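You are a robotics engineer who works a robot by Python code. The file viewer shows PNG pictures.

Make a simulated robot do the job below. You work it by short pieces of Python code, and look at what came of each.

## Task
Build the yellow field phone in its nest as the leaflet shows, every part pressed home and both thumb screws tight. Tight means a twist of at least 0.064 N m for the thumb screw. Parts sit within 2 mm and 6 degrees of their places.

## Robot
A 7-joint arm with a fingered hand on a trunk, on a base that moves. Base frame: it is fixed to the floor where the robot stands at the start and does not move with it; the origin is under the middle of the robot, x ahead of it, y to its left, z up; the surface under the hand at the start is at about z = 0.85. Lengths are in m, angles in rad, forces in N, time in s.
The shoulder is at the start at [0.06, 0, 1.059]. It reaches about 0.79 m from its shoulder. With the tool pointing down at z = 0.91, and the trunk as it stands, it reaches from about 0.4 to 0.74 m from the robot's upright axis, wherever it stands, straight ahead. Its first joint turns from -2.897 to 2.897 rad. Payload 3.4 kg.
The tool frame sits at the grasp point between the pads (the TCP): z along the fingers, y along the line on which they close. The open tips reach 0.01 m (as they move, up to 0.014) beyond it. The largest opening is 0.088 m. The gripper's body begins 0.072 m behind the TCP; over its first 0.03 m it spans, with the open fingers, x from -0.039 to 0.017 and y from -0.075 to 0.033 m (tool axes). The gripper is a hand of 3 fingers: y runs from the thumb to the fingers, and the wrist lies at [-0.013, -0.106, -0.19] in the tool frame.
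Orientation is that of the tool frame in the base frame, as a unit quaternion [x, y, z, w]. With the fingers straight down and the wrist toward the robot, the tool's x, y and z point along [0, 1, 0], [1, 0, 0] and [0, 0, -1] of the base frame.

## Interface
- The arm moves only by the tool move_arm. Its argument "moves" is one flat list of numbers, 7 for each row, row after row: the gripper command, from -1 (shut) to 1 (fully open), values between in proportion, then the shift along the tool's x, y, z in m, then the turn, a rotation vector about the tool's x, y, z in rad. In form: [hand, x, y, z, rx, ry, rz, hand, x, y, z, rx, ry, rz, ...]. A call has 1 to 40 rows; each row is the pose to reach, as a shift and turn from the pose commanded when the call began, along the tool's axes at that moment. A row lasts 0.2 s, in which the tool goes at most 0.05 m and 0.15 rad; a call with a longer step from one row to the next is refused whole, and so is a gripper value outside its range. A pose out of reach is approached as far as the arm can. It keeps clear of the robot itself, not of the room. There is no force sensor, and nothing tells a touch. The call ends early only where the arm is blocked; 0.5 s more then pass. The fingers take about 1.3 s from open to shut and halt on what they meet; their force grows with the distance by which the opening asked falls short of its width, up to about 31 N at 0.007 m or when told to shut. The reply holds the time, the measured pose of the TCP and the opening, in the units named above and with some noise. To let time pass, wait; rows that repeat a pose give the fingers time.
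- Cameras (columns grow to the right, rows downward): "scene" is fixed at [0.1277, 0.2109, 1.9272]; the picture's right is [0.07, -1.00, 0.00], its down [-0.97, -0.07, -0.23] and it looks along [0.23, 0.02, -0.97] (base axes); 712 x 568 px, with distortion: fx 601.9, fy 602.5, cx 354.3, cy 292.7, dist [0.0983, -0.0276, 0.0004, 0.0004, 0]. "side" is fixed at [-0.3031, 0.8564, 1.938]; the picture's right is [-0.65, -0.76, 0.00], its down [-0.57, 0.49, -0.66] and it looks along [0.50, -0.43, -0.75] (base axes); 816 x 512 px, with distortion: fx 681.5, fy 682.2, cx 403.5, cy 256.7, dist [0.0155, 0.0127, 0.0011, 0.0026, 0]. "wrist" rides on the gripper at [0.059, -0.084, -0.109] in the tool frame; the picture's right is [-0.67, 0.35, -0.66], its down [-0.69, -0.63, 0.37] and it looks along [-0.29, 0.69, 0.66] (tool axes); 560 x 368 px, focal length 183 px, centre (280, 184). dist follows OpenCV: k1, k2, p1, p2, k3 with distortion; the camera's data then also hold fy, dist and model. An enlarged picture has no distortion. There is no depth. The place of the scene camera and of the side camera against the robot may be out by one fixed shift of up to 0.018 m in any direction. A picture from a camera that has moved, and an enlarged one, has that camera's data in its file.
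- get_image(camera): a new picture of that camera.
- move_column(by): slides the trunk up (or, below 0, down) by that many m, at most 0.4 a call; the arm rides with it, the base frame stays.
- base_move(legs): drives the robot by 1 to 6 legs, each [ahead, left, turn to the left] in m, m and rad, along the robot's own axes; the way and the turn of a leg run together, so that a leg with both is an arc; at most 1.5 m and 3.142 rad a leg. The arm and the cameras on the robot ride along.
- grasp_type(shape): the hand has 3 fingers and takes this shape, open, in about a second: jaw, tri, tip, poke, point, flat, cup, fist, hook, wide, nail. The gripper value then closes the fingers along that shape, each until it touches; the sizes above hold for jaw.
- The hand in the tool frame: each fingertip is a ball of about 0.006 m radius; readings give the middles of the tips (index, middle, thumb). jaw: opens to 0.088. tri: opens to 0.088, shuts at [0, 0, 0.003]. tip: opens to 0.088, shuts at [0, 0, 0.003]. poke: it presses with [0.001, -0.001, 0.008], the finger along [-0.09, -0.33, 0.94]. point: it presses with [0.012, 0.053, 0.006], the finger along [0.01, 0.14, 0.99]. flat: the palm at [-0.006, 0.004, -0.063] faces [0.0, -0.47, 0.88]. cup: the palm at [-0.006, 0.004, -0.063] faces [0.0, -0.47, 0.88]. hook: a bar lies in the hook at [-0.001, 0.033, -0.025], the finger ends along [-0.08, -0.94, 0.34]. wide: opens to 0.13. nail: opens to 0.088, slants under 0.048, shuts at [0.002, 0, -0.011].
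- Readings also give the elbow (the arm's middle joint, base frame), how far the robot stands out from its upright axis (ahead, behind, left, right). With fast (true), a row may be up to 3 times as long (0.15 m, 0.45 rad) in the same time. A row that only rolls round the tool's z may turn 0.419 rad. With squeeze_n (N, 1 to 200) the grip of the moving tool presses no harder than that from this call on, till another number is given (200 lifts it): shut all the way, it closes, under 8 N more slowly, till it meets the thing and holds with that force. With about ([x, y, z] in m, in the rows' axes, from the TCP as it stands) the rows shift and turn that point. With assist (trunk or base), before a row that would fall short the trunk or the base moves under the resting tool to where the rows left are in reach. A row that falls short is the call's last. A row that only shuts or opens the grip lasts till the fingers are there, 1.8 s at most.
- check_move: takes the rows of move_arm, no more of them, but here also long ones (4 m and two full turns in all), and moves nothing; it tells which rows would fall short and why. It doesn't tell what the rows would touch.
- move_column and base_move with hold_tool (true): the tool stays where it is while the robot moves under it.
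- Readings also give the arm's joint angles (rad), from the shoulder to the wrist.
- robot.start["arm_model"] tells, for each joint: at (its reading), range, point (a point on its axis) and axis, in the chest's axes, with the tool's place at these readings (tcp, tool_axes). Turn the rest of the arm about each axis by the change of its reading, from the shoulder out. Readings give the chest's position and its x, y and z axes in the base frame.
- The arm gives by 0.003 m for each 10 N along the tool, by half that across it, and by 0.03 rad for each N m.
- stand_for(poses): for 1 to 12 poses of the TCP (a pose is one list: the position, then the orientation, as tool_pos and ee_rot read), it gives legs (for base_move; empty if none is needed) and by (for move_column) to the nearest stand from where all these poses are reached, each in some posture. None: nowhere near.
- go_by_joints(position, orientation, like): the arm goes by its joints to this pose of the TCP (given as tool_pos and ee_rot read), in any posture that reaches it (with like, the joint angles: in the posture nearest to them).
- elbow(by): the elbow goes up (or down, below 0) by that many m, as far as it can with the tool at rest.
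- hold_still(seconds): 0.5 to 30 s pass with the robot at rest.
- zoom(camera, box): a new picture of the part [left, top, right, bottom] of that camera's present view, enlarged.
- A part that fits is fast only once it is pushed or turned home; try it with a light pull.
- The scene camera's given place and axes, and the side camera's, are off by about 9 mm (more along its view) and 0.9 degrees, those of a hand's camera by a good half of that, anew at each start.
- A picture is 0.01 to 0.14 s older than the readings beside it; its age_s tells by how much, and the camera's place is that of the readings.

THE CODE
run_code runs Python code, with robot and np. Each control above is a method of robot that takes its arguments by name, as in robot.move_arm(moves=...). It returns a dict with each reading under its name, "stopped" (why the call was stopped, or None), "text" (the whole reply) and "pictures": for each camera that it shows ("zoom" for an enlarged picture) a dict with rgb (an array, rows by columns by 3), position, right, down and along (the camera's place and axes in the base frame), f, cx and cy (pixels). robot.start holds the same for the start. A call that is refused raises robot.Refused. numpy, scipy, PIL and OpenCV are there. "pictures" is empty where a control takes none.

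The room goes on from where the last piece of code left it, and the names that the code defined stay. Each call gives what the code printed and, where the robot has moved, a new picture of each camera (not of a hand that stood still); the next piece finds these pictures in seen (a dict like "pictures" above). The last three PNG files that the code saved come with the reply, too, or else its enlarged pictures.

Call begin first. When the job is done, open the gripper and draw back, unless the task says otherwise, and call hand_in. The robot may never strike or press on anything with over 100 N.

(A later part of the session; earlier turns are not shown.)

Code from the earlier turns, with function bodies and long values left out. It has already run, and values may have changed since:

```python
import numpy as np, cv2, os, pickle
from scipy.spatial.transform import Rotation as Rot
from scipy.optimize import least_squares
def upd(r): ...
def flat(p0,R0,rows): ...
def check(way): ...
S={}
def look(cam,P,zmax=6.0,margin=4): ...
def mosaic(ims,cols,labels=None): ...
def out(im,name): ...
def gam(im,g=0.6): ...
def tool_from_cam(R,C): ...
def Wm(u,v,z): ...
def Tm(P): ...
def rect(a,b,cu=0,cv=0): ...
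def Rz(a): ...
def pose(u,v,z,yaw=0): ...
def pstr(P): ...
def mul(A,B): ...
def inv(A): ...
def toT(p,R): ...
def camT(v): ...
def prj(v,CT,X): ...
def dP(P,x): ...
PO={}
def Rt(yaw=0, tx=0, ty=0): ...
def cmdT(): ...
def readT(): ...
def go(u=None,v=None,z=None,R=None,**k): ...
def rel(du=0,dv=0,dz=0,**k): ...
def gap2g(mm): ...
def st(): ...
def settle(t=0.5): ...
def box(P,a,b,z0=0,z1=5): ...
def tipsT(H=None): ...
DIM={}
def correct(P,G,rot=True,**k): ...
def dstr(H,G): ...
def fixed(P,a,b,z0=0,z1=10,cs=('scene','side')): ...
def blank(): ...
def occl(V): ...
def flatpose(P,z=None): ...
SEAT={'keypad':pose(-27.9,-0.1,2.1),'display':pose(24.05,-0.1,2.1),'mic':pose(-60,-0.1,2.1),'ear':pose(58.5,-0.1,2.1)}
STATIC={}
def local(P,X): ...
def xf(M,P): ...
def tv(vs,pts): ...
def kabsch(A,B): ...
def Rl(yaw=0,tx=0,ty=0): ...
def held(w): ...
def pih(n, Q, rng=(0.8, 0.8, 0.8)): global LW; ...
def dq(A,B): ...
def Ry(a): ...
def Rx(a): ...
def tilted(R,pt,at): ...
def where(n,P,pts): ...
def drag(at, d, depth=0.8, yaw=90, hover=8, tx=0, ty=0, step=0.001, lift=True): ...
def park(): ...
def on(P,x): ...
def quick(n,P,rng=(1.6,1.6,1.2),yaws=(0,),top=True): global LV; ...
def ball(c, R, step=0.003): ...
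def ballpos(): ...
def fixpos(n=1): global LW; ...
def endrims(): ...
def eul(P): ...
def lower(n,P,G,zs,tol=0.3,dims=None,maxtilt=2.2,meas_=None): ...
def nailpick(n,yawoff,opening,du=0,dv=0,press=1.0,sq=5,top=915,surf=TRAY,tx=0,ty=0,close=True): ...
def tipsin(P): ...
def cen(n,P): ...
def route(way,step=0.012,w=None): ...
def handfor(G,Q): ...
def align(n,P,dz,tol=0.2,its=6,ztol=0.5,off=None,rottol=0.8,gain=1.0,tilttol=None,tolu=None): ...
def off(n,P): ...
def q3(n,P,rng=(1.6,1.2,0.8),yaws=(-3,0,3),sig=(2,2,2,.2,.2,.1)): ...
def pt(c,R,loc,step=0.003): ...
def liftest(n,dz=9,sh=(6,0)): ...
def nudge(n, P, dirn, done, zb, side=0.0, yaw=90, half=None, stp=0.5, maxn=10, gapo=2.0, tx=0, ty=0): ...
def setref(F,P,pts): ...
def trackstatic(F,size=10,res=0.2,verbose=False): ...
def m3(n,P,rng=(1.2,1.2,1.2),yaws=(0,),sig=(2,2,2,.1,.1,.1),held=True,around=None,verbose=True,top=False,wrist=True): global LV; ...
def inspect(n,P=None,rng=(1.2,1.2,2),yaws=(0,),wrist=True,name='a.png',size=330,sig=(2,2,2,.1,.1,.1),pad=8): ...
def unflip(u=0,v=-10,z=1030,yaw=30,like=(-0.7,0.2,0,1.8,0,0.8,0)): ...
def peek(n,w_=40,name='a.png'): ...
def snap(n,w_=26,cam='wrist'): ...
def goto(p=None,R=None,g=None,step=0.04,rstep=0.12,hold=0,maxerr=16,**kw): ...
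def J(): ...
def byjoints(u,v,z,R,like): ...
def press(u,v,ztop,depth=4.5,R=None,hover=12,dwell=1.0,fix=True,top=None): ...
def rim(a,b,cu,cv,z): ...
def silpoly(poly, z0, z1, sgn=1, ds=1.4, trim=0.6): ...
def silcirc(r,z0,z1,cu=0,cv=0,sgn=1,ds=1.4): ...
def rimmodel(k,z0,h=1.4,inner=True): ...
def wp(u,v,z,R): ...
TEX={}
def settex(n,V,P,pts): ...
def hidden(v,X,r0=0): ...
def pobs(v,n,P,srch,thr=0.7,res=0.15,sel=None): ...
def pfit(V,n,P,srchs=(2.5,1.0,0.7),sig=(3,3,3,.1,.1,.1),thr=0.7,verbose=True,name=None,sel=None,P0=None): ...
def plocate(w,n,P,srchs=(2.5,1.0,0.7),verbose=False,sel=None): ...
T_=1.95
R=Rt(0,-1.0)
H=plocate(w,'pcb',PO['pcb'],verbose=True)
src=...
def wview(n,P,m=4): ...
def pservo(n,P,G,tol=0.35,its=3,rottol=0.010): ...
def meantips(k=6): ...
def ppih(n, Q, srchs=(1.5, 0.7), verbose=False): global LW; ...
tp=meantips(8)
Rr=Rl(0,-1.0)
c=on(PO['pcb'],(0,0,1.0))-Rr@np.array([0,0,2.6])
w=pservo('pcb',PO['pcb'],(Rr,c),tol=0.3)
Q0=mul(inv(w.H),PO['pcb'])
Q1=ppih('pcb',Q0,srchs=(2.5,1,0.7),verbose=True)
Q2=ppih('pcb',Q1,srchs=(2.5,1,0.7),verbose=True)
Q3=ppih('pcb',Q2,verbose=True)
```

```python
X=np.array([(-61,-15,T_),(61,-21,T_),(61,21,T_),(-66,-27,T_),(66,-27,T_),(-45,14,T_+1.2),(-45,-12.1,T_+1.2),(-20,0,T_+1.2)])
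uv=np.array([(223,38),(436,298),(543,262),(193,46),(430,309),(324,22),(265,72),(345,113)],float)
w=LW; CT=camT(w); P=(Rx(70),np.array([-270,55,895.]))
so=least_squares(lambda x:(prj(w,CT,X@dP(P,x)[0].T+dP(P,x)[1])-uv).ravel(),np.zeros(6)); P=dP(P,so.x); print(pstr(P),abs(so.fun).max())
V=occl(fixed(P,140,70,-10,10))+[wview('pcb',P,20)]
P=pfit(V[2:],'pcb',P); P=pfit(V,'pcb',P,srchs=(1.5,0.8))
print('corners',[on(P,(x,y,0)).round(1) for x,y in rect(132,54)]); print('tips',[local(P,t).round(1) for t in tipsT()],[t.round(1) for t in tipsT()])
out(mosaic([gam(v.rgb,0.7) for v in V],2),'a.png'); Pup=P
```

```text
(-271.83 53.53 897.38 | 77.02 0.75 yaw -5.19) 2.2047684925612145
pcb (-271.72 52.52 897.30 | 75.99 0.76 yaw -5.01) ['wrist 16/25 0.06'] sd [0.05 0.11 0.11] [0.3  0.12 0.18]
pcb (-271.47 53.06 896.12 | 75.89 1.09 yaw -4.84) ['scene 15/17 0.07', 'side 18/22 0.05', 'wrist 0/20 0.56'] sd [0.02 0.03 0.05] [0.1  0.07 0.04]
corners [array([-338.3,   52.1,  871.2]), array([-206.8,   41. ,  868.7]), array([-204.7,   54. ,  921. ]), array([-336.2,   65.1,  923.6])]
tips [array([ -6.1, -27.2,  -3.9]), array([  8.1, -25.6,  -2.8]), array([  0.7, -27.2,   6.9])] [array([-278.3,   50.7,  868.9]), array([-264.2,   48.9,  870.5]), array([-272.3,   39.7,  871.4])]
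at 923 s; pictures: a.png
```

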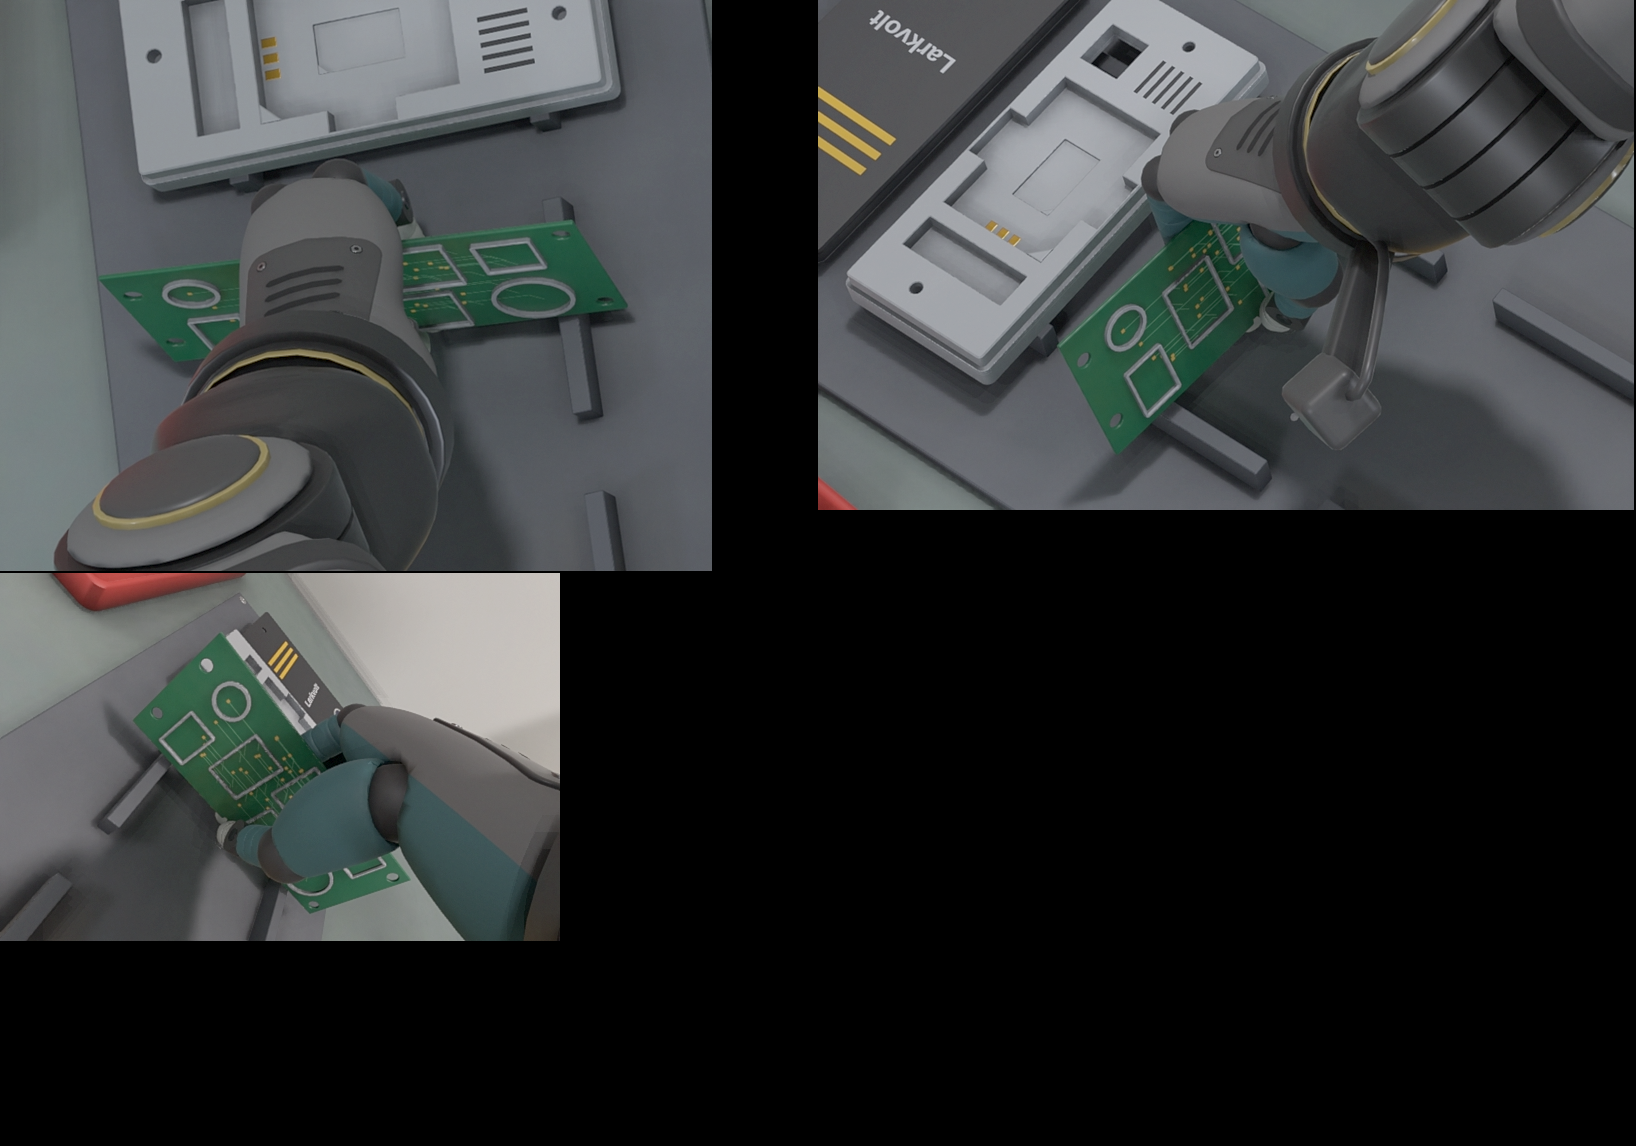

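```python
src='''
def ramp(gaps,hold=1,**k):
    rows=[]
    for x in gaps: rows+=[(S['cp'],S['cR'],gap2g(x))]*hold
    for i in range(0,len(rows),40):
        upd(robot.move_arm(moves=flat(S['cp'],S['cR'],rows[i:i+40]),**k))
    S['g']=rows[-1][2]; settle()
'''
open('/workdir/lib10.py','a').write(src); exec(src)
c=Tm(S['cp']); goto(Wm(c[0]+1,c[1]-7,c[2]-3.0),Rt(4,-1.0),step=0.002,rstep=0.02); settle(); st()
ramp([6,10,14,18,22,26,30],hold=2); st()
V=occl(fixed(PO['pcb'],150,90,0,40))+[wview('pcb',PO['pcb'],40)]
out(mosaic([cv2.resize(gam(v.rgb,0.7),(560,400)) for v in V],3),'a.png')
```

```text
t 925.0 cmd [-269.29   38.03  870.46] read-cmd [-0.5 -0.6  1.6] gap 3.7 tips [[7.1, 6.4, 3.8], [-7.0, 4.5, 2.2], [1.2, -4.6, 1.1]]
t 928.8 cmd [-269.29   38.03  870.46] read-cmd [-0.   1.2 -0.5] gap 30.1 tips [[7.1, 21.1, 2.6], [-7.2, 21.4, 3.3], [-1.2, -20.3, 1.7]]
at 929 s; pictures: scene, wrist, side, a.png
```

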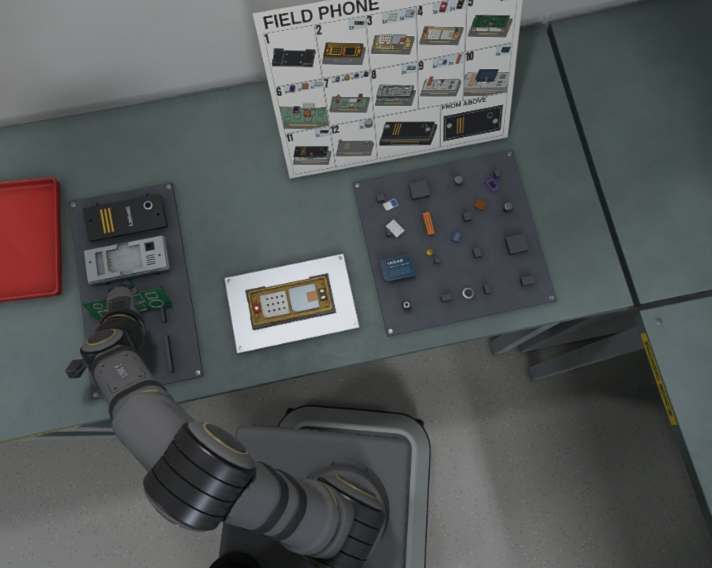

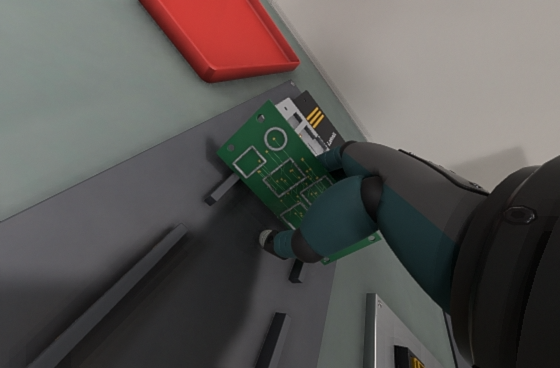

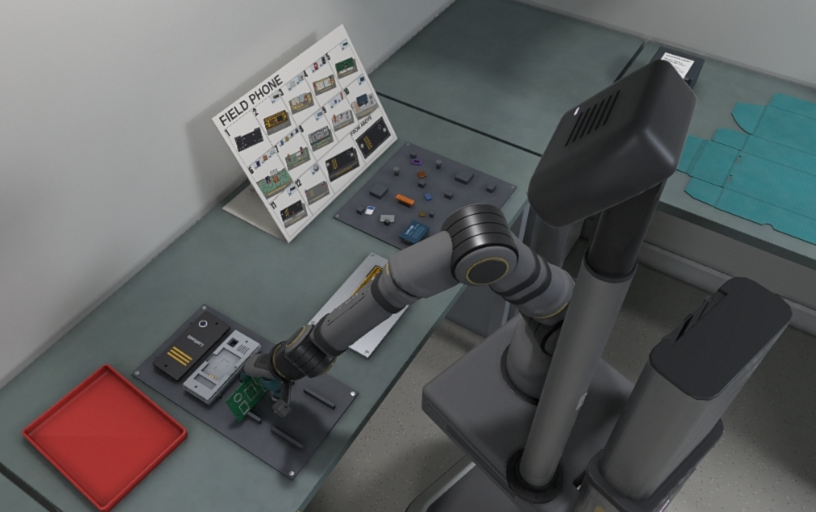

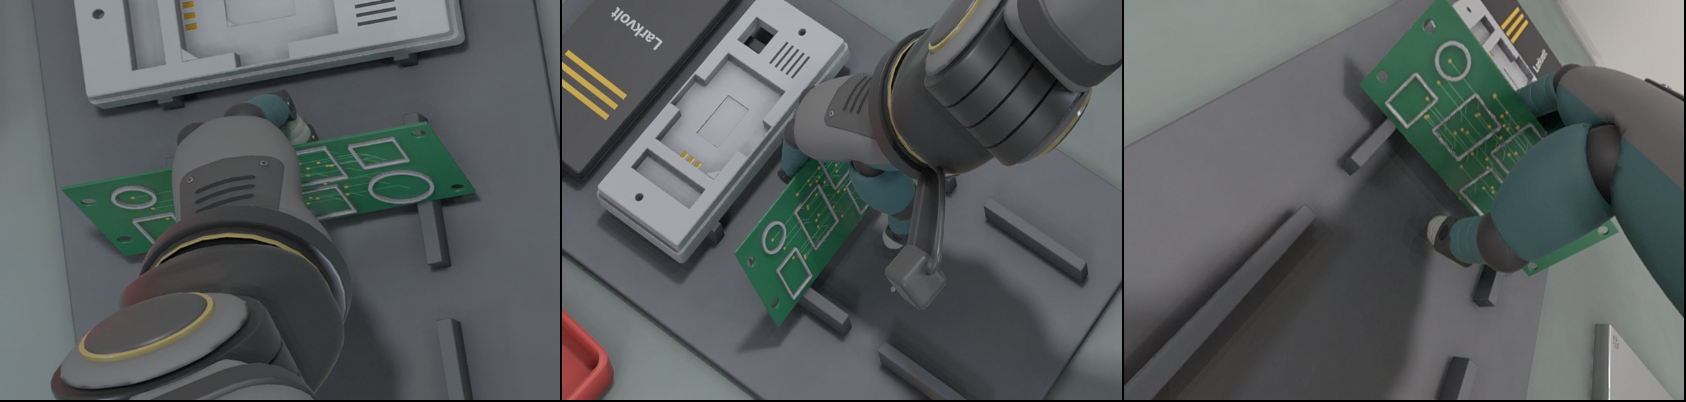

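```python
ramp([34,38,42,46,50,54,58,62],hold=2); st()
def look3(P,a=150,b=90,h=40,name='a.png'):
    V=occl(fixed(P,a,b,0,h)+[look('wrist',box(P,a,b,0,h))])
    out(mosaic([cv2.resize(gam(v.rgb,0.7),(520,int(520*v.rgb.shape[0]/v.rgb.shape[1])),interpolation=cv2.INTER_AREA) for v in V],3),name); return V
V=look3(PO['pcb'])
```

```text
t 933.9 cmd [-269.29   38.03  870.46] read-cmd [-0.   1.2 -0.5] gap 61.2 tips [[7.1, 36.2, 2.6], [-7.7, 36.1, 3.0], [0.2, -38.2, 1.7]]
at 934 s; pictures: scene, wrist, side, a.png
```

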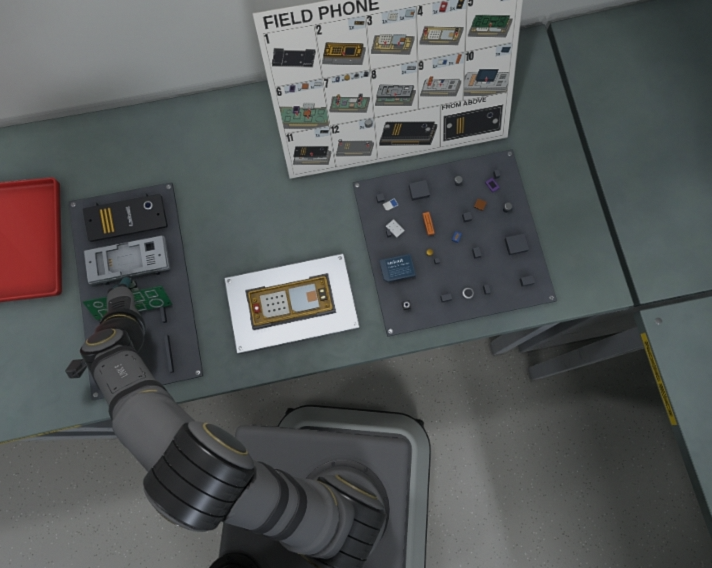

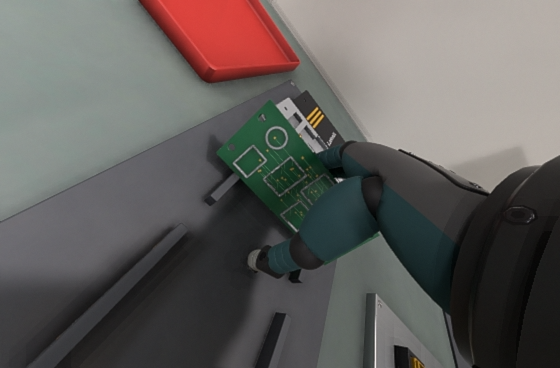

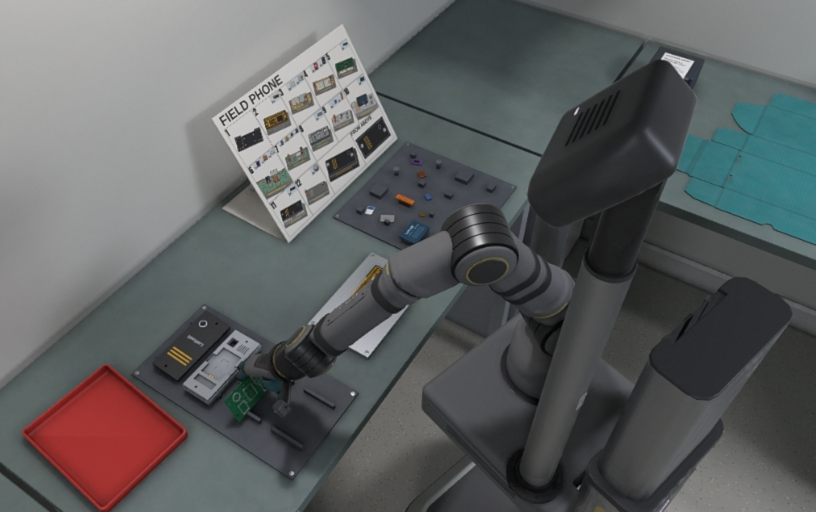

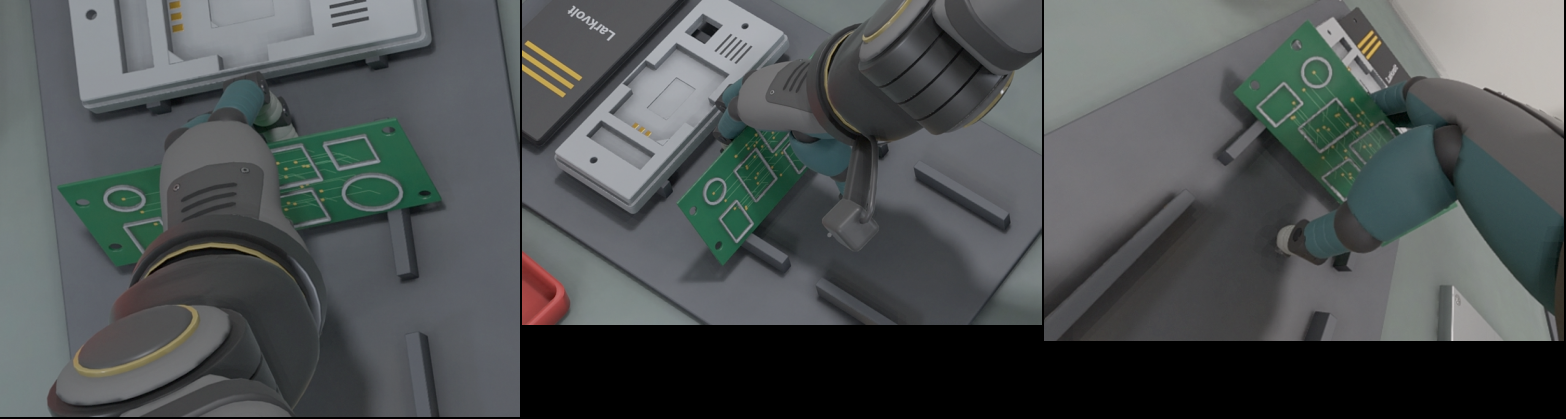

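```python
rel(0,7,step=0.001); settle(); rel(0,7,step=0.001); settle(1.0); st()
V=look3(PO['pcb'])
```

```text
t 939.2 cmd [-269.29   52.03  870.46] read-cmd [-1.  -1.   0.2] gap 61.3 tips [[7.1, 36.2, 2.6], [-7.7, 36.1, 3.0], [0.2, -38.2, 1.7]]
at 939 s; pictures: scene, wrist, side, a.png
```

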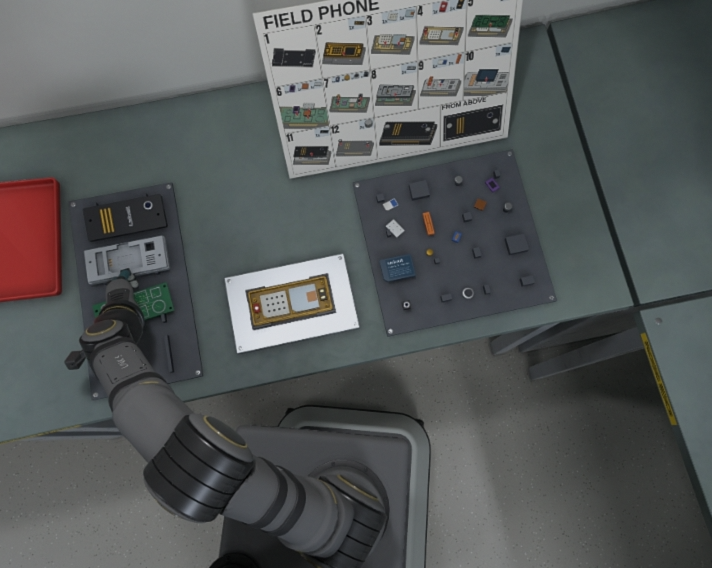

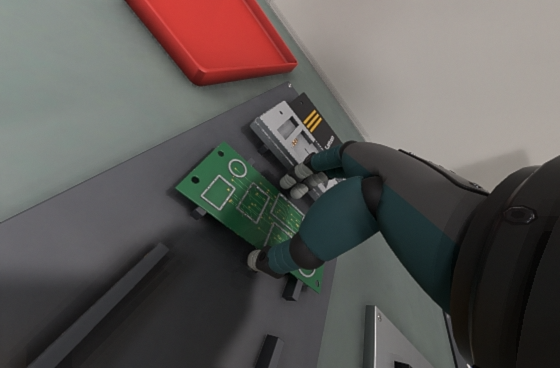

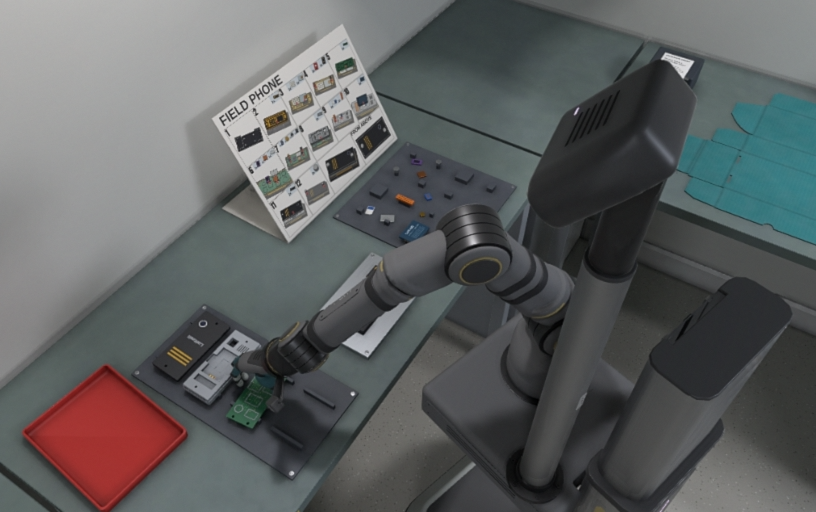

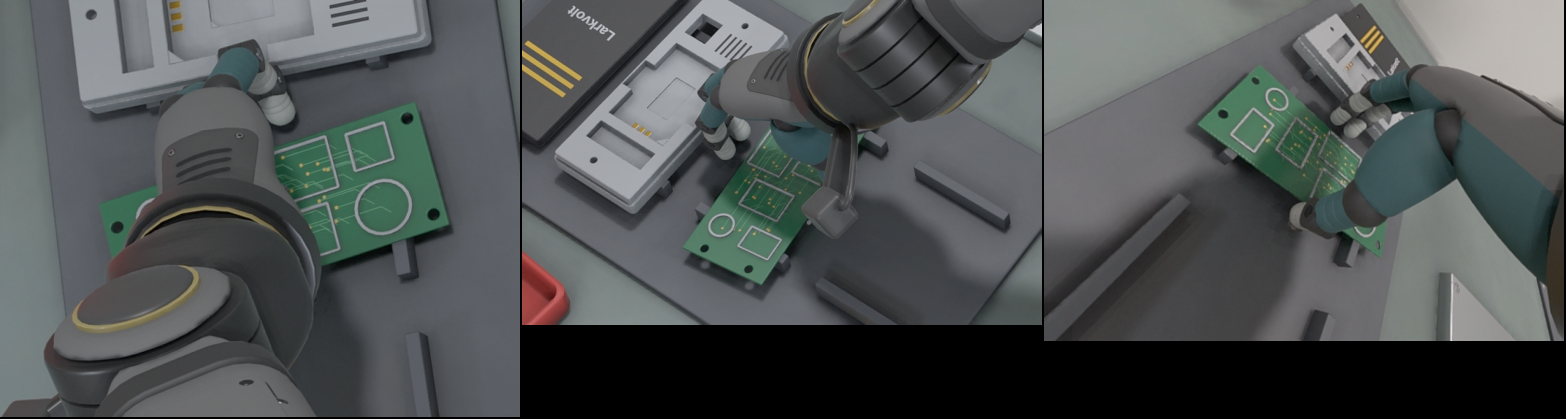

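```python
src='''
def psearch(V,n,P,yaws=(0,),shifts=((0,0),),srch=3.0):
    best=(-1,P)
    for yw in yaws:
        for sh in shifts:
            Q=(Rz(np.radians(yw))@P[0],P[1]+np.r_[sh,0]); Q=pfit(V,n,Q,srchs=(srch,1.0),verbose=False)
            if TEX[n]['n']>best[0]: best=(TEX[n]['n'],Q)
    return pfit(V,n,best[1],srchs=(0.7,))
'''
open('/workdir/lib10.py','a').write(src); exec(src)
F=occl(fixed(PO['pcb'],150,80,0,4))
P=psearch(F,'pcb',PO['pcb'],yaws=(3,6),shifts=((0,0),(0,3),(0,-3)))
PO['pcb']=flatpose(P,866.2)
w=wview('pcb',PO['pcb']); H=plocate(w,'pcb',PO['pcb'],verbose=True); print(pstr(H),dstr(H,readT()))
tp=np.array([(7,36.3,3),(-7,36.3,3),(0,-37,2.5)])
ims=[]
for grp in ((0,1),(2,)):
    c=np.mean([on(H,tp[i]) for i in grp],0)
    for cam in ('wrist','side','scene'):
        v=look(cam,[Wm(*(c+[i*14,j*14,k*14+6])) for i in(-1,1) for j in(-1,1) for k in(-1,1)])
        if cam=='wrist': CT=camT(v); Hh=toT(*tool_from_cam(*v.pose()))
        else: CT=camT(v); Hh=H
        cc=np.mean([on(Hh,tp[i]) for i in grp],0)+[0,0,5]; s_=v.f/np.linalg.norm(cc-CT[1]); u0=prj(v,CT,cc); k=400/(44*s_)
        A=np.array([[k,0,200-k*u0[0]],[0,k,200-k*u0[1]]]); im=gam(cv2.warpAffine(v.rgb,A,(400,400),flags=cv2.INTER_CUBIC),0.6)
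        for i in grp:
            X=on(Hh,tp[i]); e=X-CT[1]; e/=np.linalg.norm(e); a_=np.cross(e,[0,0,1]); a_/=np.linalg.norm(a_); b_=np.cross(e,a_)
            for t_ in np.arange(0,6.28,0.26):
                x,y=prj(v,CT,X+6*(a_*np.cos(t_)+b_*np.sin(t_)))*k+A[:,2]; cv2.circle(im,(int(x),int(y)),1,(255,0,0),-1)
            x,y=prj(v,CT,X)*k+A[:,2]; x2,y2=prj(v,CT,X+[0,0,15])*k+A[:,2]; cv2.line(im,(int(x),int(y)),(int(x2),int(y2)),(0,255,0),1)
        ims.append(im)
out(mosaic(ims,3),'a.png')
```

```text
pcb (-272.68 47.21 866.20 | -0.07 -0.06 yaw 6.70) ['scene 18/18 0.04', 'side 33/33 0.03'] sd [0.02 0.02 0.04] [0.12 0.1  0.04]
plocate (-272.77 47.89 866.95 | -0.06 -0.02 yaw 6.67) ['wrist 38/40 0.03'] sd [0.03 0.07 0.08] [0.1  0.08 0.05]
(-269.76 51.79 871.37 | 178.99 0.03 yaw -175.98) d=[0.52 0.76 0.67] rot(mrad)=[ 0.4 -0.3  0.1]
at 939 s; pictures: a.png
```

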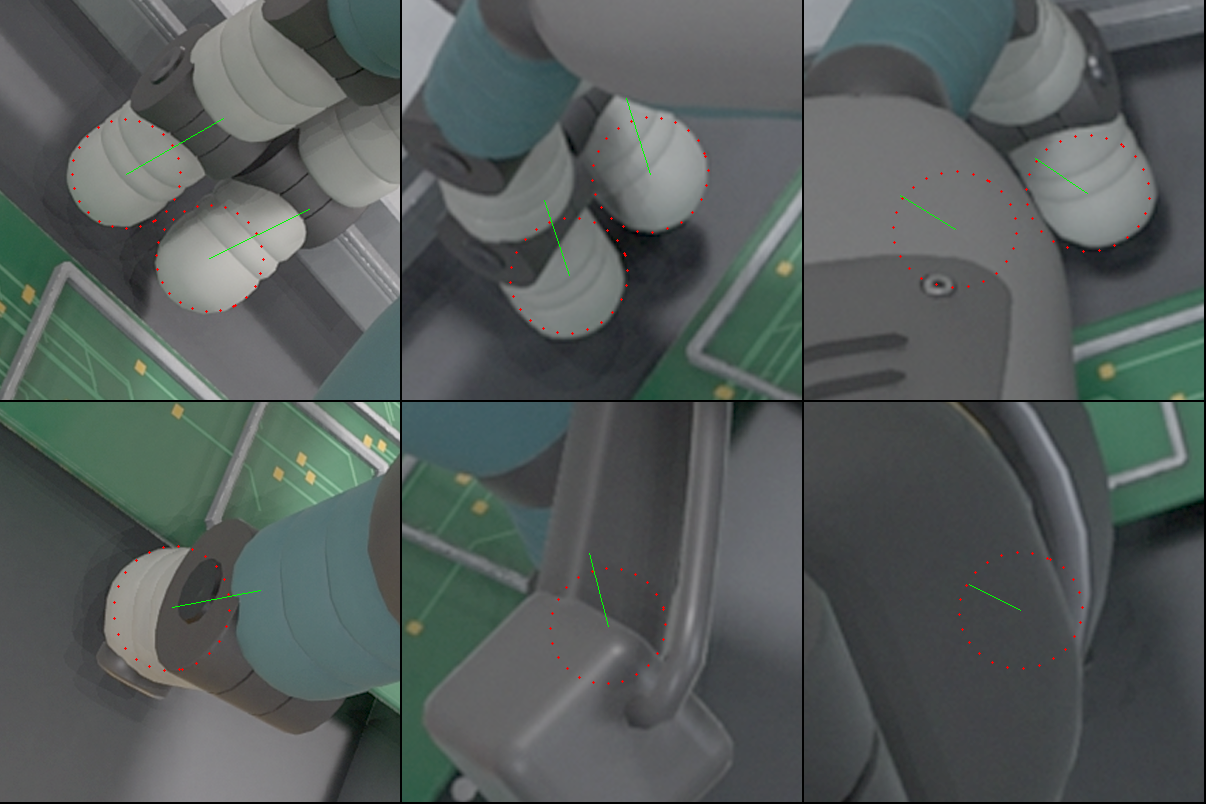

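```python
P=PO['pcb']; Rr=P[0]@Rl(0,-1.0); c=on(P,(0,0,1.7))-Rr@np.array([0,0,3.5]); print(c)
correct(H,(Rr,c),step=0.002)
w=pservo('pcb',P,(Rr,c),tol=np.array([0.8,0.5,0.25])); Q0=mul(inv(w.H),P); print([local(P,on(w.H,t)).round(2) for t in ((7,33,3.5),(-7,33,3.5),(0,-33,3.5))])
goto(g=gap2g(49),hold=3,squeeze_n=6); settle(); st()
Q1=ppih('pcb',Q0,srchs=(2.5,1,0.7),verbose=True); print(dq(Q0,Q1)); print('balls in part',[local(Q1,np.array(t)).round(2) for t in ((7,33,3.5),(-7,33,3.5),(0,-33,3.5))])
settle(2); st(); Q2=ppih('pcb',Q1,verbose=True); print(dq(Q1,Q2))
out(LW.rgb,'a.png')
```

```text
[-272.676    47.1486  871.3995]
servo 1 d=[ 0.33 -0.03 -0.01] rot(mrad)=[ 0.2 -2.9 -1. ] 37
[array([-6.64, 32.93,  2.24]), array([ 7.36, 32.92,  2.28]), array([  0.3 , -33.07,   1.12])]
t 943.4 cmd [-272.22   47.13  870.82] read-cmd [-0.3  0.7 -0.1] gap 50.5 tips [[7.5, 29.9, 3.3], [-7.4, 31.3, 2.9], [-0.3, -32.8, 3.2]]
pcb (-272.43 45.51 866.63 | -0.04 -0.09 yaw 6.64) ['wrist 35/39 0.03'] sd [0.03 0.08 0.09] [0.12 0.1  0.06]
shift [ 0.08 -0.48 -0.02] turn [-0. -0.  0.]
balls in part [array([-6.58, 33.41,  2.23]), array([ 7.42, 33.41,  2.26]), array([  0.4 , -32.58,   1.1 ])]
t 945.4 cmd [-272.22   47.13  870.82] read-cmd [-0.3  0.7 -0.1] gap 49.9 tips [[7.5, 29.9, 3.3], [-7.4, 31.3, 2.9], [-1.3, -31.9, 2.4]]
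pcb (-271.99 45.55 866.59 | -0.07 -0.09 yaw 7.35) ['wrist 36/38 0.03'] sd [0.03 0.08 0.09] [0.12 0.1  0.06]
shift [-0.42  0.02  0.04] turn [ 0.   0.  -0.7]
at 945 s; pictures: scene, wrist, side, a.png
```

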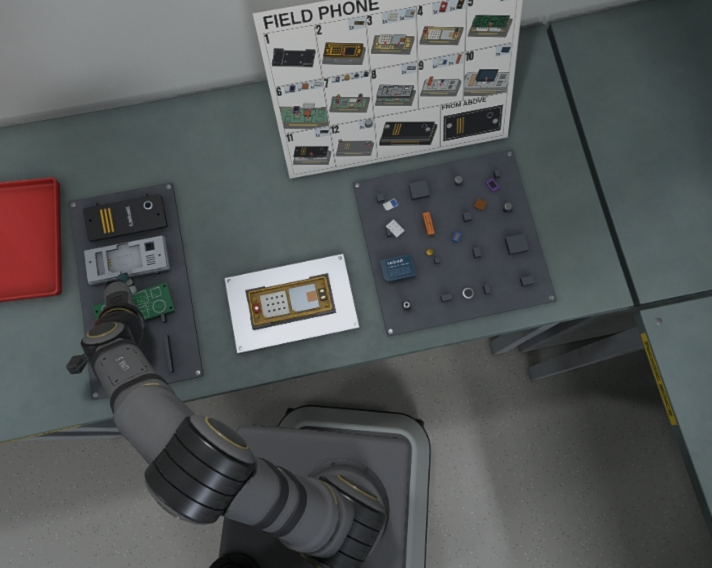

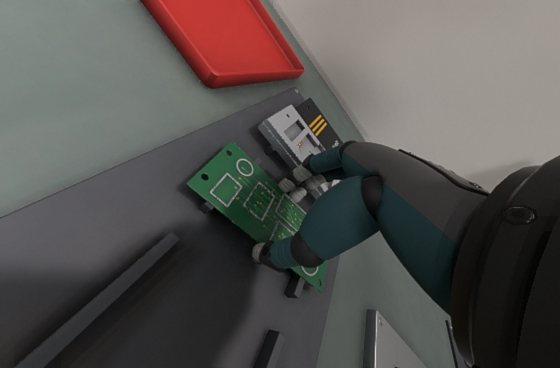

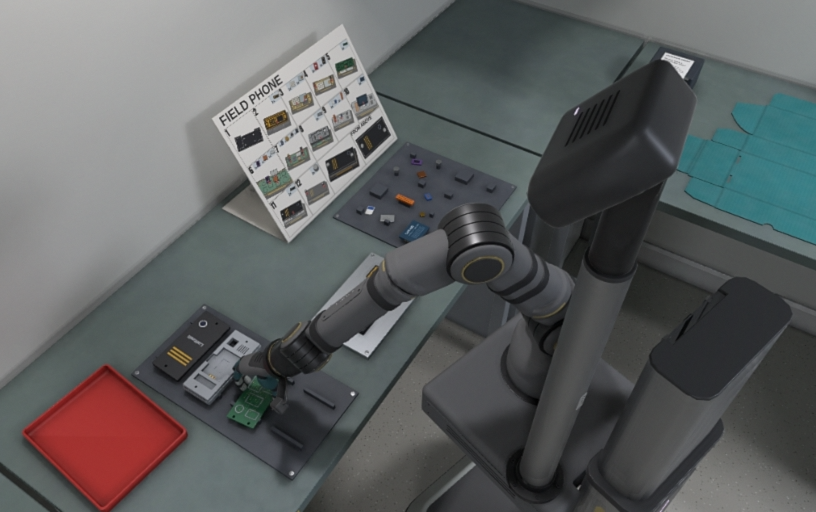

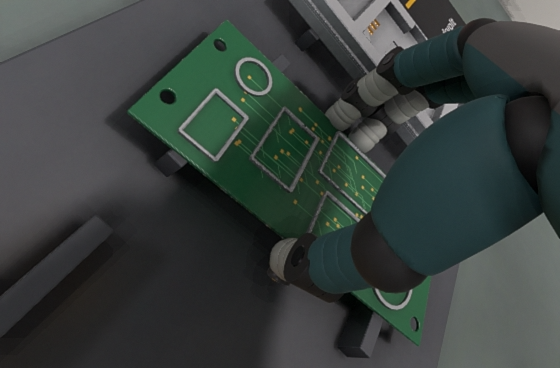

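```python
def balls(Q): return [local(Q,np.array(t)).round(2).tolist() for t in ((7,33,3.5),(-7,33,3.5),(0,-33,3.5))]
rel(dz=3,step=0.001); settle(); st()
Q3=ppih('pcb',Q2,srchs=(3.5,1,0.7),verbose=True); print(dq(Q2,Q3),balls(Q3))
for k in range(2):
    settle(4); Q4=ppih('pcb',Q3,srchs=(2.5,1,0.7)); print(dq(Q3,Q4),balls(Q4)); st()
out(LW.rgb,'a.png')
```

```text
t 947.1 cmd [-272.22   47.13  873.82] read-cmd [-0.4 -0.6  0.1] gap 50.1 tips [[7.4, 31.1, 4.2], [-7.2, 30.8, 4.3], [-0.1, -31.7, 2.8]]
pcb (-273.12 45.61 868.48 | 0.08 0.37 yaw 6.85) ['wrist 37/39 0.04'] sd [0.03 0.08 0.09] [0.12 0.1  0.06]
shift [0.53 0.01 0.32] turn [-0.1  0.4  0.5] [[-6.35, 33.4, 2.49], [7.65, 33.34, 2.62], [0.37, -32.62, 1.51]]
shift [0.04 0.15 0.12] turn [-0.   0.3  0.1] [[-6.37, 33.24, 2.54], [7.63, 33.2, 2.75], [0.43, -32.77, 1.66]]
t 951.1 cmd [-272.22   47.13  873.82] read-cmd [-0.4 -0.6  0.1] gap 50.8 tips [[7.4, 31.1, 4.2], [-7.2, 30.8, 4.3], [-0.1, -31.7, 2.8]]
shift [0.04 0.15 0.12] turn [-0.1  0.3  0.1] [[-6.36, 33.24, 2.53], [7.63, 33.2, 2.75], [0.42, -32.77, 1.66]]
t 955.1 cmd [-272.22   47.13  873.82] read-cmd [-0.4 -0.6  0.1] gap 50.8 tips [[7.4, 31.1, 4.2], [-7.2, 30.8, 4.3], [-0.1, -31.7, 2.8]]
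at 955 s; pictures: scene, wrist, side, a.png
```

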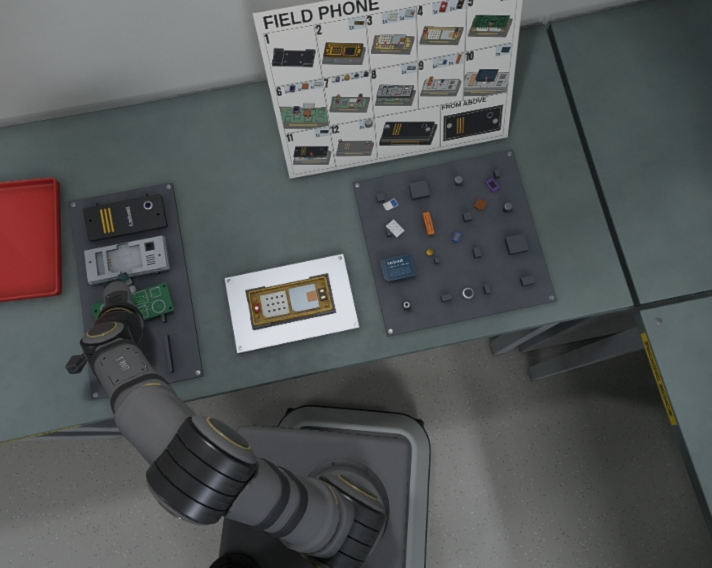

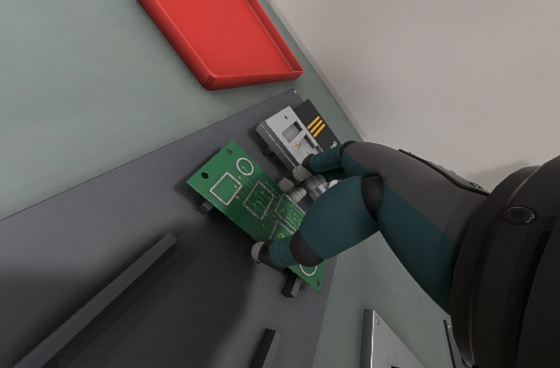

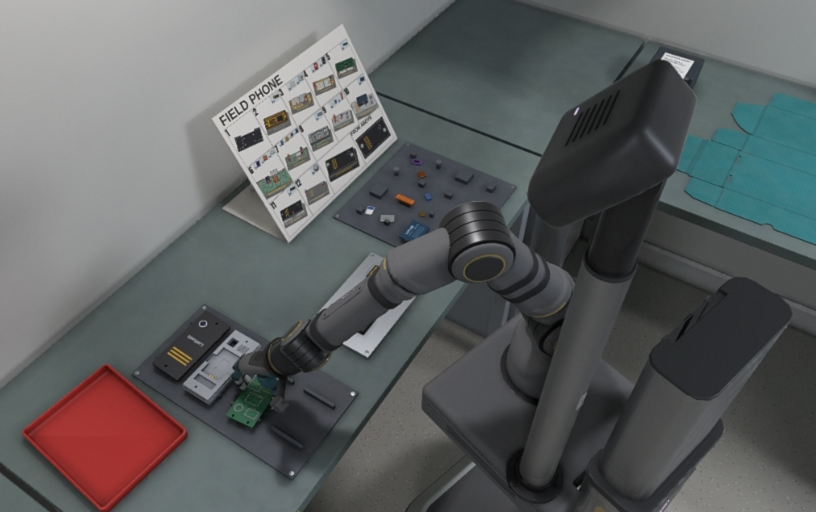

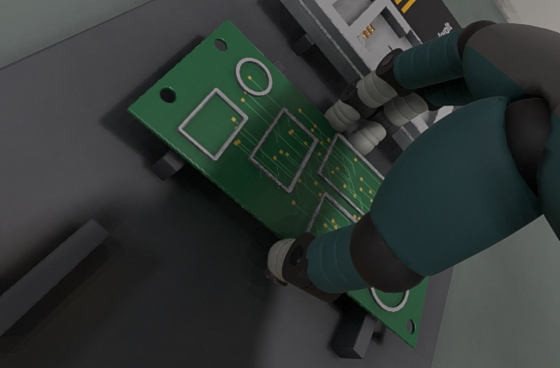

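```python
P=mul(readT(),Q4); G=pose(-270.4,45,869.5,0)
correct(P,G,step=0.002); Q5=ppih('pcb',Q4,srchs=(2.5,1,0.7)); print(dq(Q4,Q5),balls(Q5))
for k in range(3):
    for j in range(2): rel(16,0,step=0.008); rel(-16,0,step=0.008)
    settle(); Q6=ppih('pcb',Q5,srchs=(2.5,1,0.7)); print(dq(Q5,Q6),balls(Q6)); Q5=Q6; st()
P=pfit(occl(fixed(G,140,62,0,4)),'pcb',mul(readT(),Q6)); blank()
```

```text
shift [0.   0.01 0.01] turn [-0.  0.  0.] [[-6.36, 33.24, 2.54], [7.63, 33.19, 2.76], [0.43, -32.78, 1.67]]
shift [ 0.    0.   -0.01] turn [-0.  0. -0.] [[-6.36, 33.24, 2.53], [7.64, 33.19, 2.75], [0.43, -32.78, 1.67]]
t 961.8 cmd [-269.49   45.75  875.07] read-cmd [-0.3 -1.6 -0.1] gap 50.8 tips [[7.4, 31.1, 4.2], [-7.2, 30.8, 4.3], [-0.1, -31.7, 2.8]]
shift [-0.    0.01 -0.  ] turn [ 0. -0.  0.] [[-6.37, 33.23, 2.54], [7.63, 33.18, 2.75], [0.43, -32.79, 1.66]]
t 966.3 cmd [-269.49   45.75  875.07] read-cmd [ 0.1 -0.1 -0.5] gap 50.8 tips [[7.4, 31.1, 4.2], [-7.2, 30.8, 4.3], [-0.1, -31.7, 2.8]]
shift [-0.01  0.02  0.02] turn [-0.  0. -0.] [[-6.37, 33.21, 2.54], [7.63, 33.16, 2.76], [0.43, -32.81, 1.7]]
t 970.8 cmd [-269.49   45.75  875.07] read-cmd [-0.7 -0.9  0.5] gap 50.8 tips [[7.4, 31.1, 4.2], [-7.2, 30.8, 4.3], [-0.1, -31.7, 2.8]]
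pcb (-270.31 45.47 870.59 | 0.04 0.27 yaw 0.05) ['scene 23/23 0.03', 'side 30/30 0.05'] sd [0.02 0.02 0.04] [0.13 0.1  0.04]
at 971 s; pictures: scene, wrist, side, a.png
```

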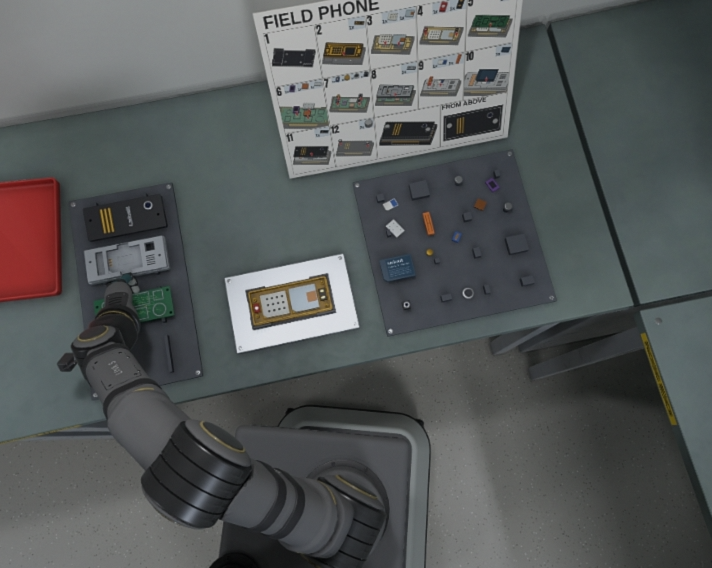

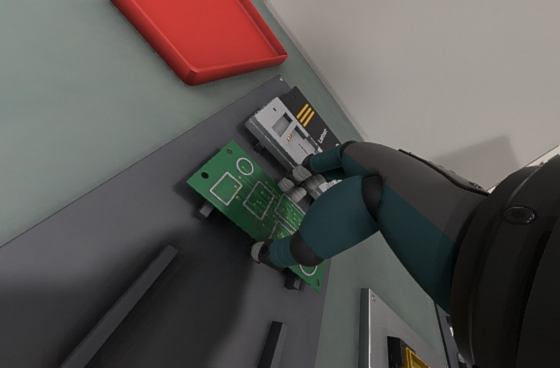

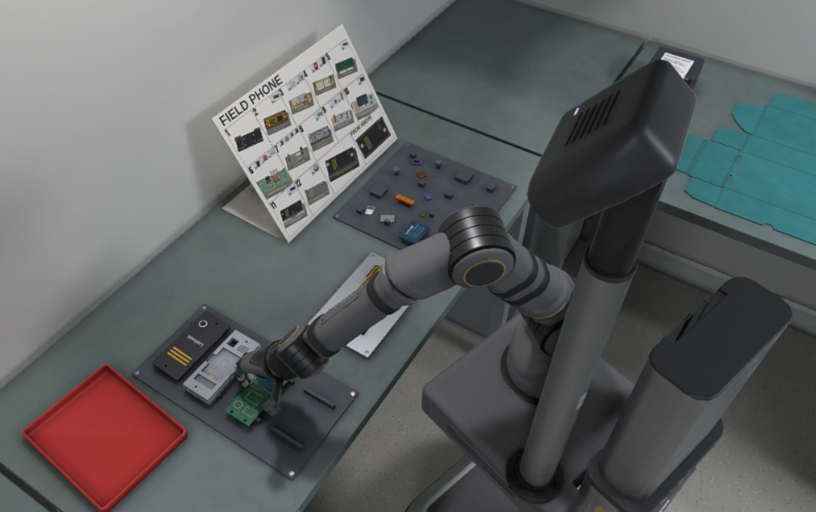

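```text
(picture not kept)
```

```python
QP=Q6; SEAT['pcb']=pose(0,0,7.5)
trackstatic(fixed(STATIC['P'],150,72,0,12),verbose=True)
G=flatpose(STATIC['P'],892.0); p_,R=handfor(G,QP); c=Tm(S['cp'])
route([((c[0],c[1],p_[2]),R),((-180,25,p_[2]),R),((-90,8,p_[2]),R),(p_,R)],step=0.01,w=47); st(); J()
Q=ppih('pcb',QP); print(dq(QP,Q))
F=occl(fixed(G,150,72,-15,4)); P=pfit(F,'pcb',mul(readT(),Q)); print('by readings',pstr(mul(readT(),Q)))
out(mosaic([gam(v.rgb,0.7) for v in F+[LW]],2),'a.png')
```

```text
static (-0.79 0.10 869.50 | 0.00 0.00 yaw -0.04) 9 0.009
t 980.1 cmd [ -0.32   0.24 897.67] read-cmd [0.8 0.3 1.8] gap 50.6 tips [[7.4, 31.1, 4.2], [-7.2, 30.8, 4.3], [-0.1, -31.7, 2.8]]
joints [-0.857, -0.017, -0.517, 2.501, -1.623, 0.052, 1.648]
shift [ 0.01  0.   -0.07] turn [0.1 0.1 0. ]
pcb (-0.56 -0.03 893.39 | -0.07 -0.12 yaw 0.01) ['scene 13/14 0.10', 'side 37/38 0.03'] sd [0.03 0.03 0.05] [0.12 0.07 0.03]
by readings (-0.01 0.36 893.90 | 0.02 -0.09 yaw 0.09)
at 980 s; pictures: scene, wrist, side, a.png
```

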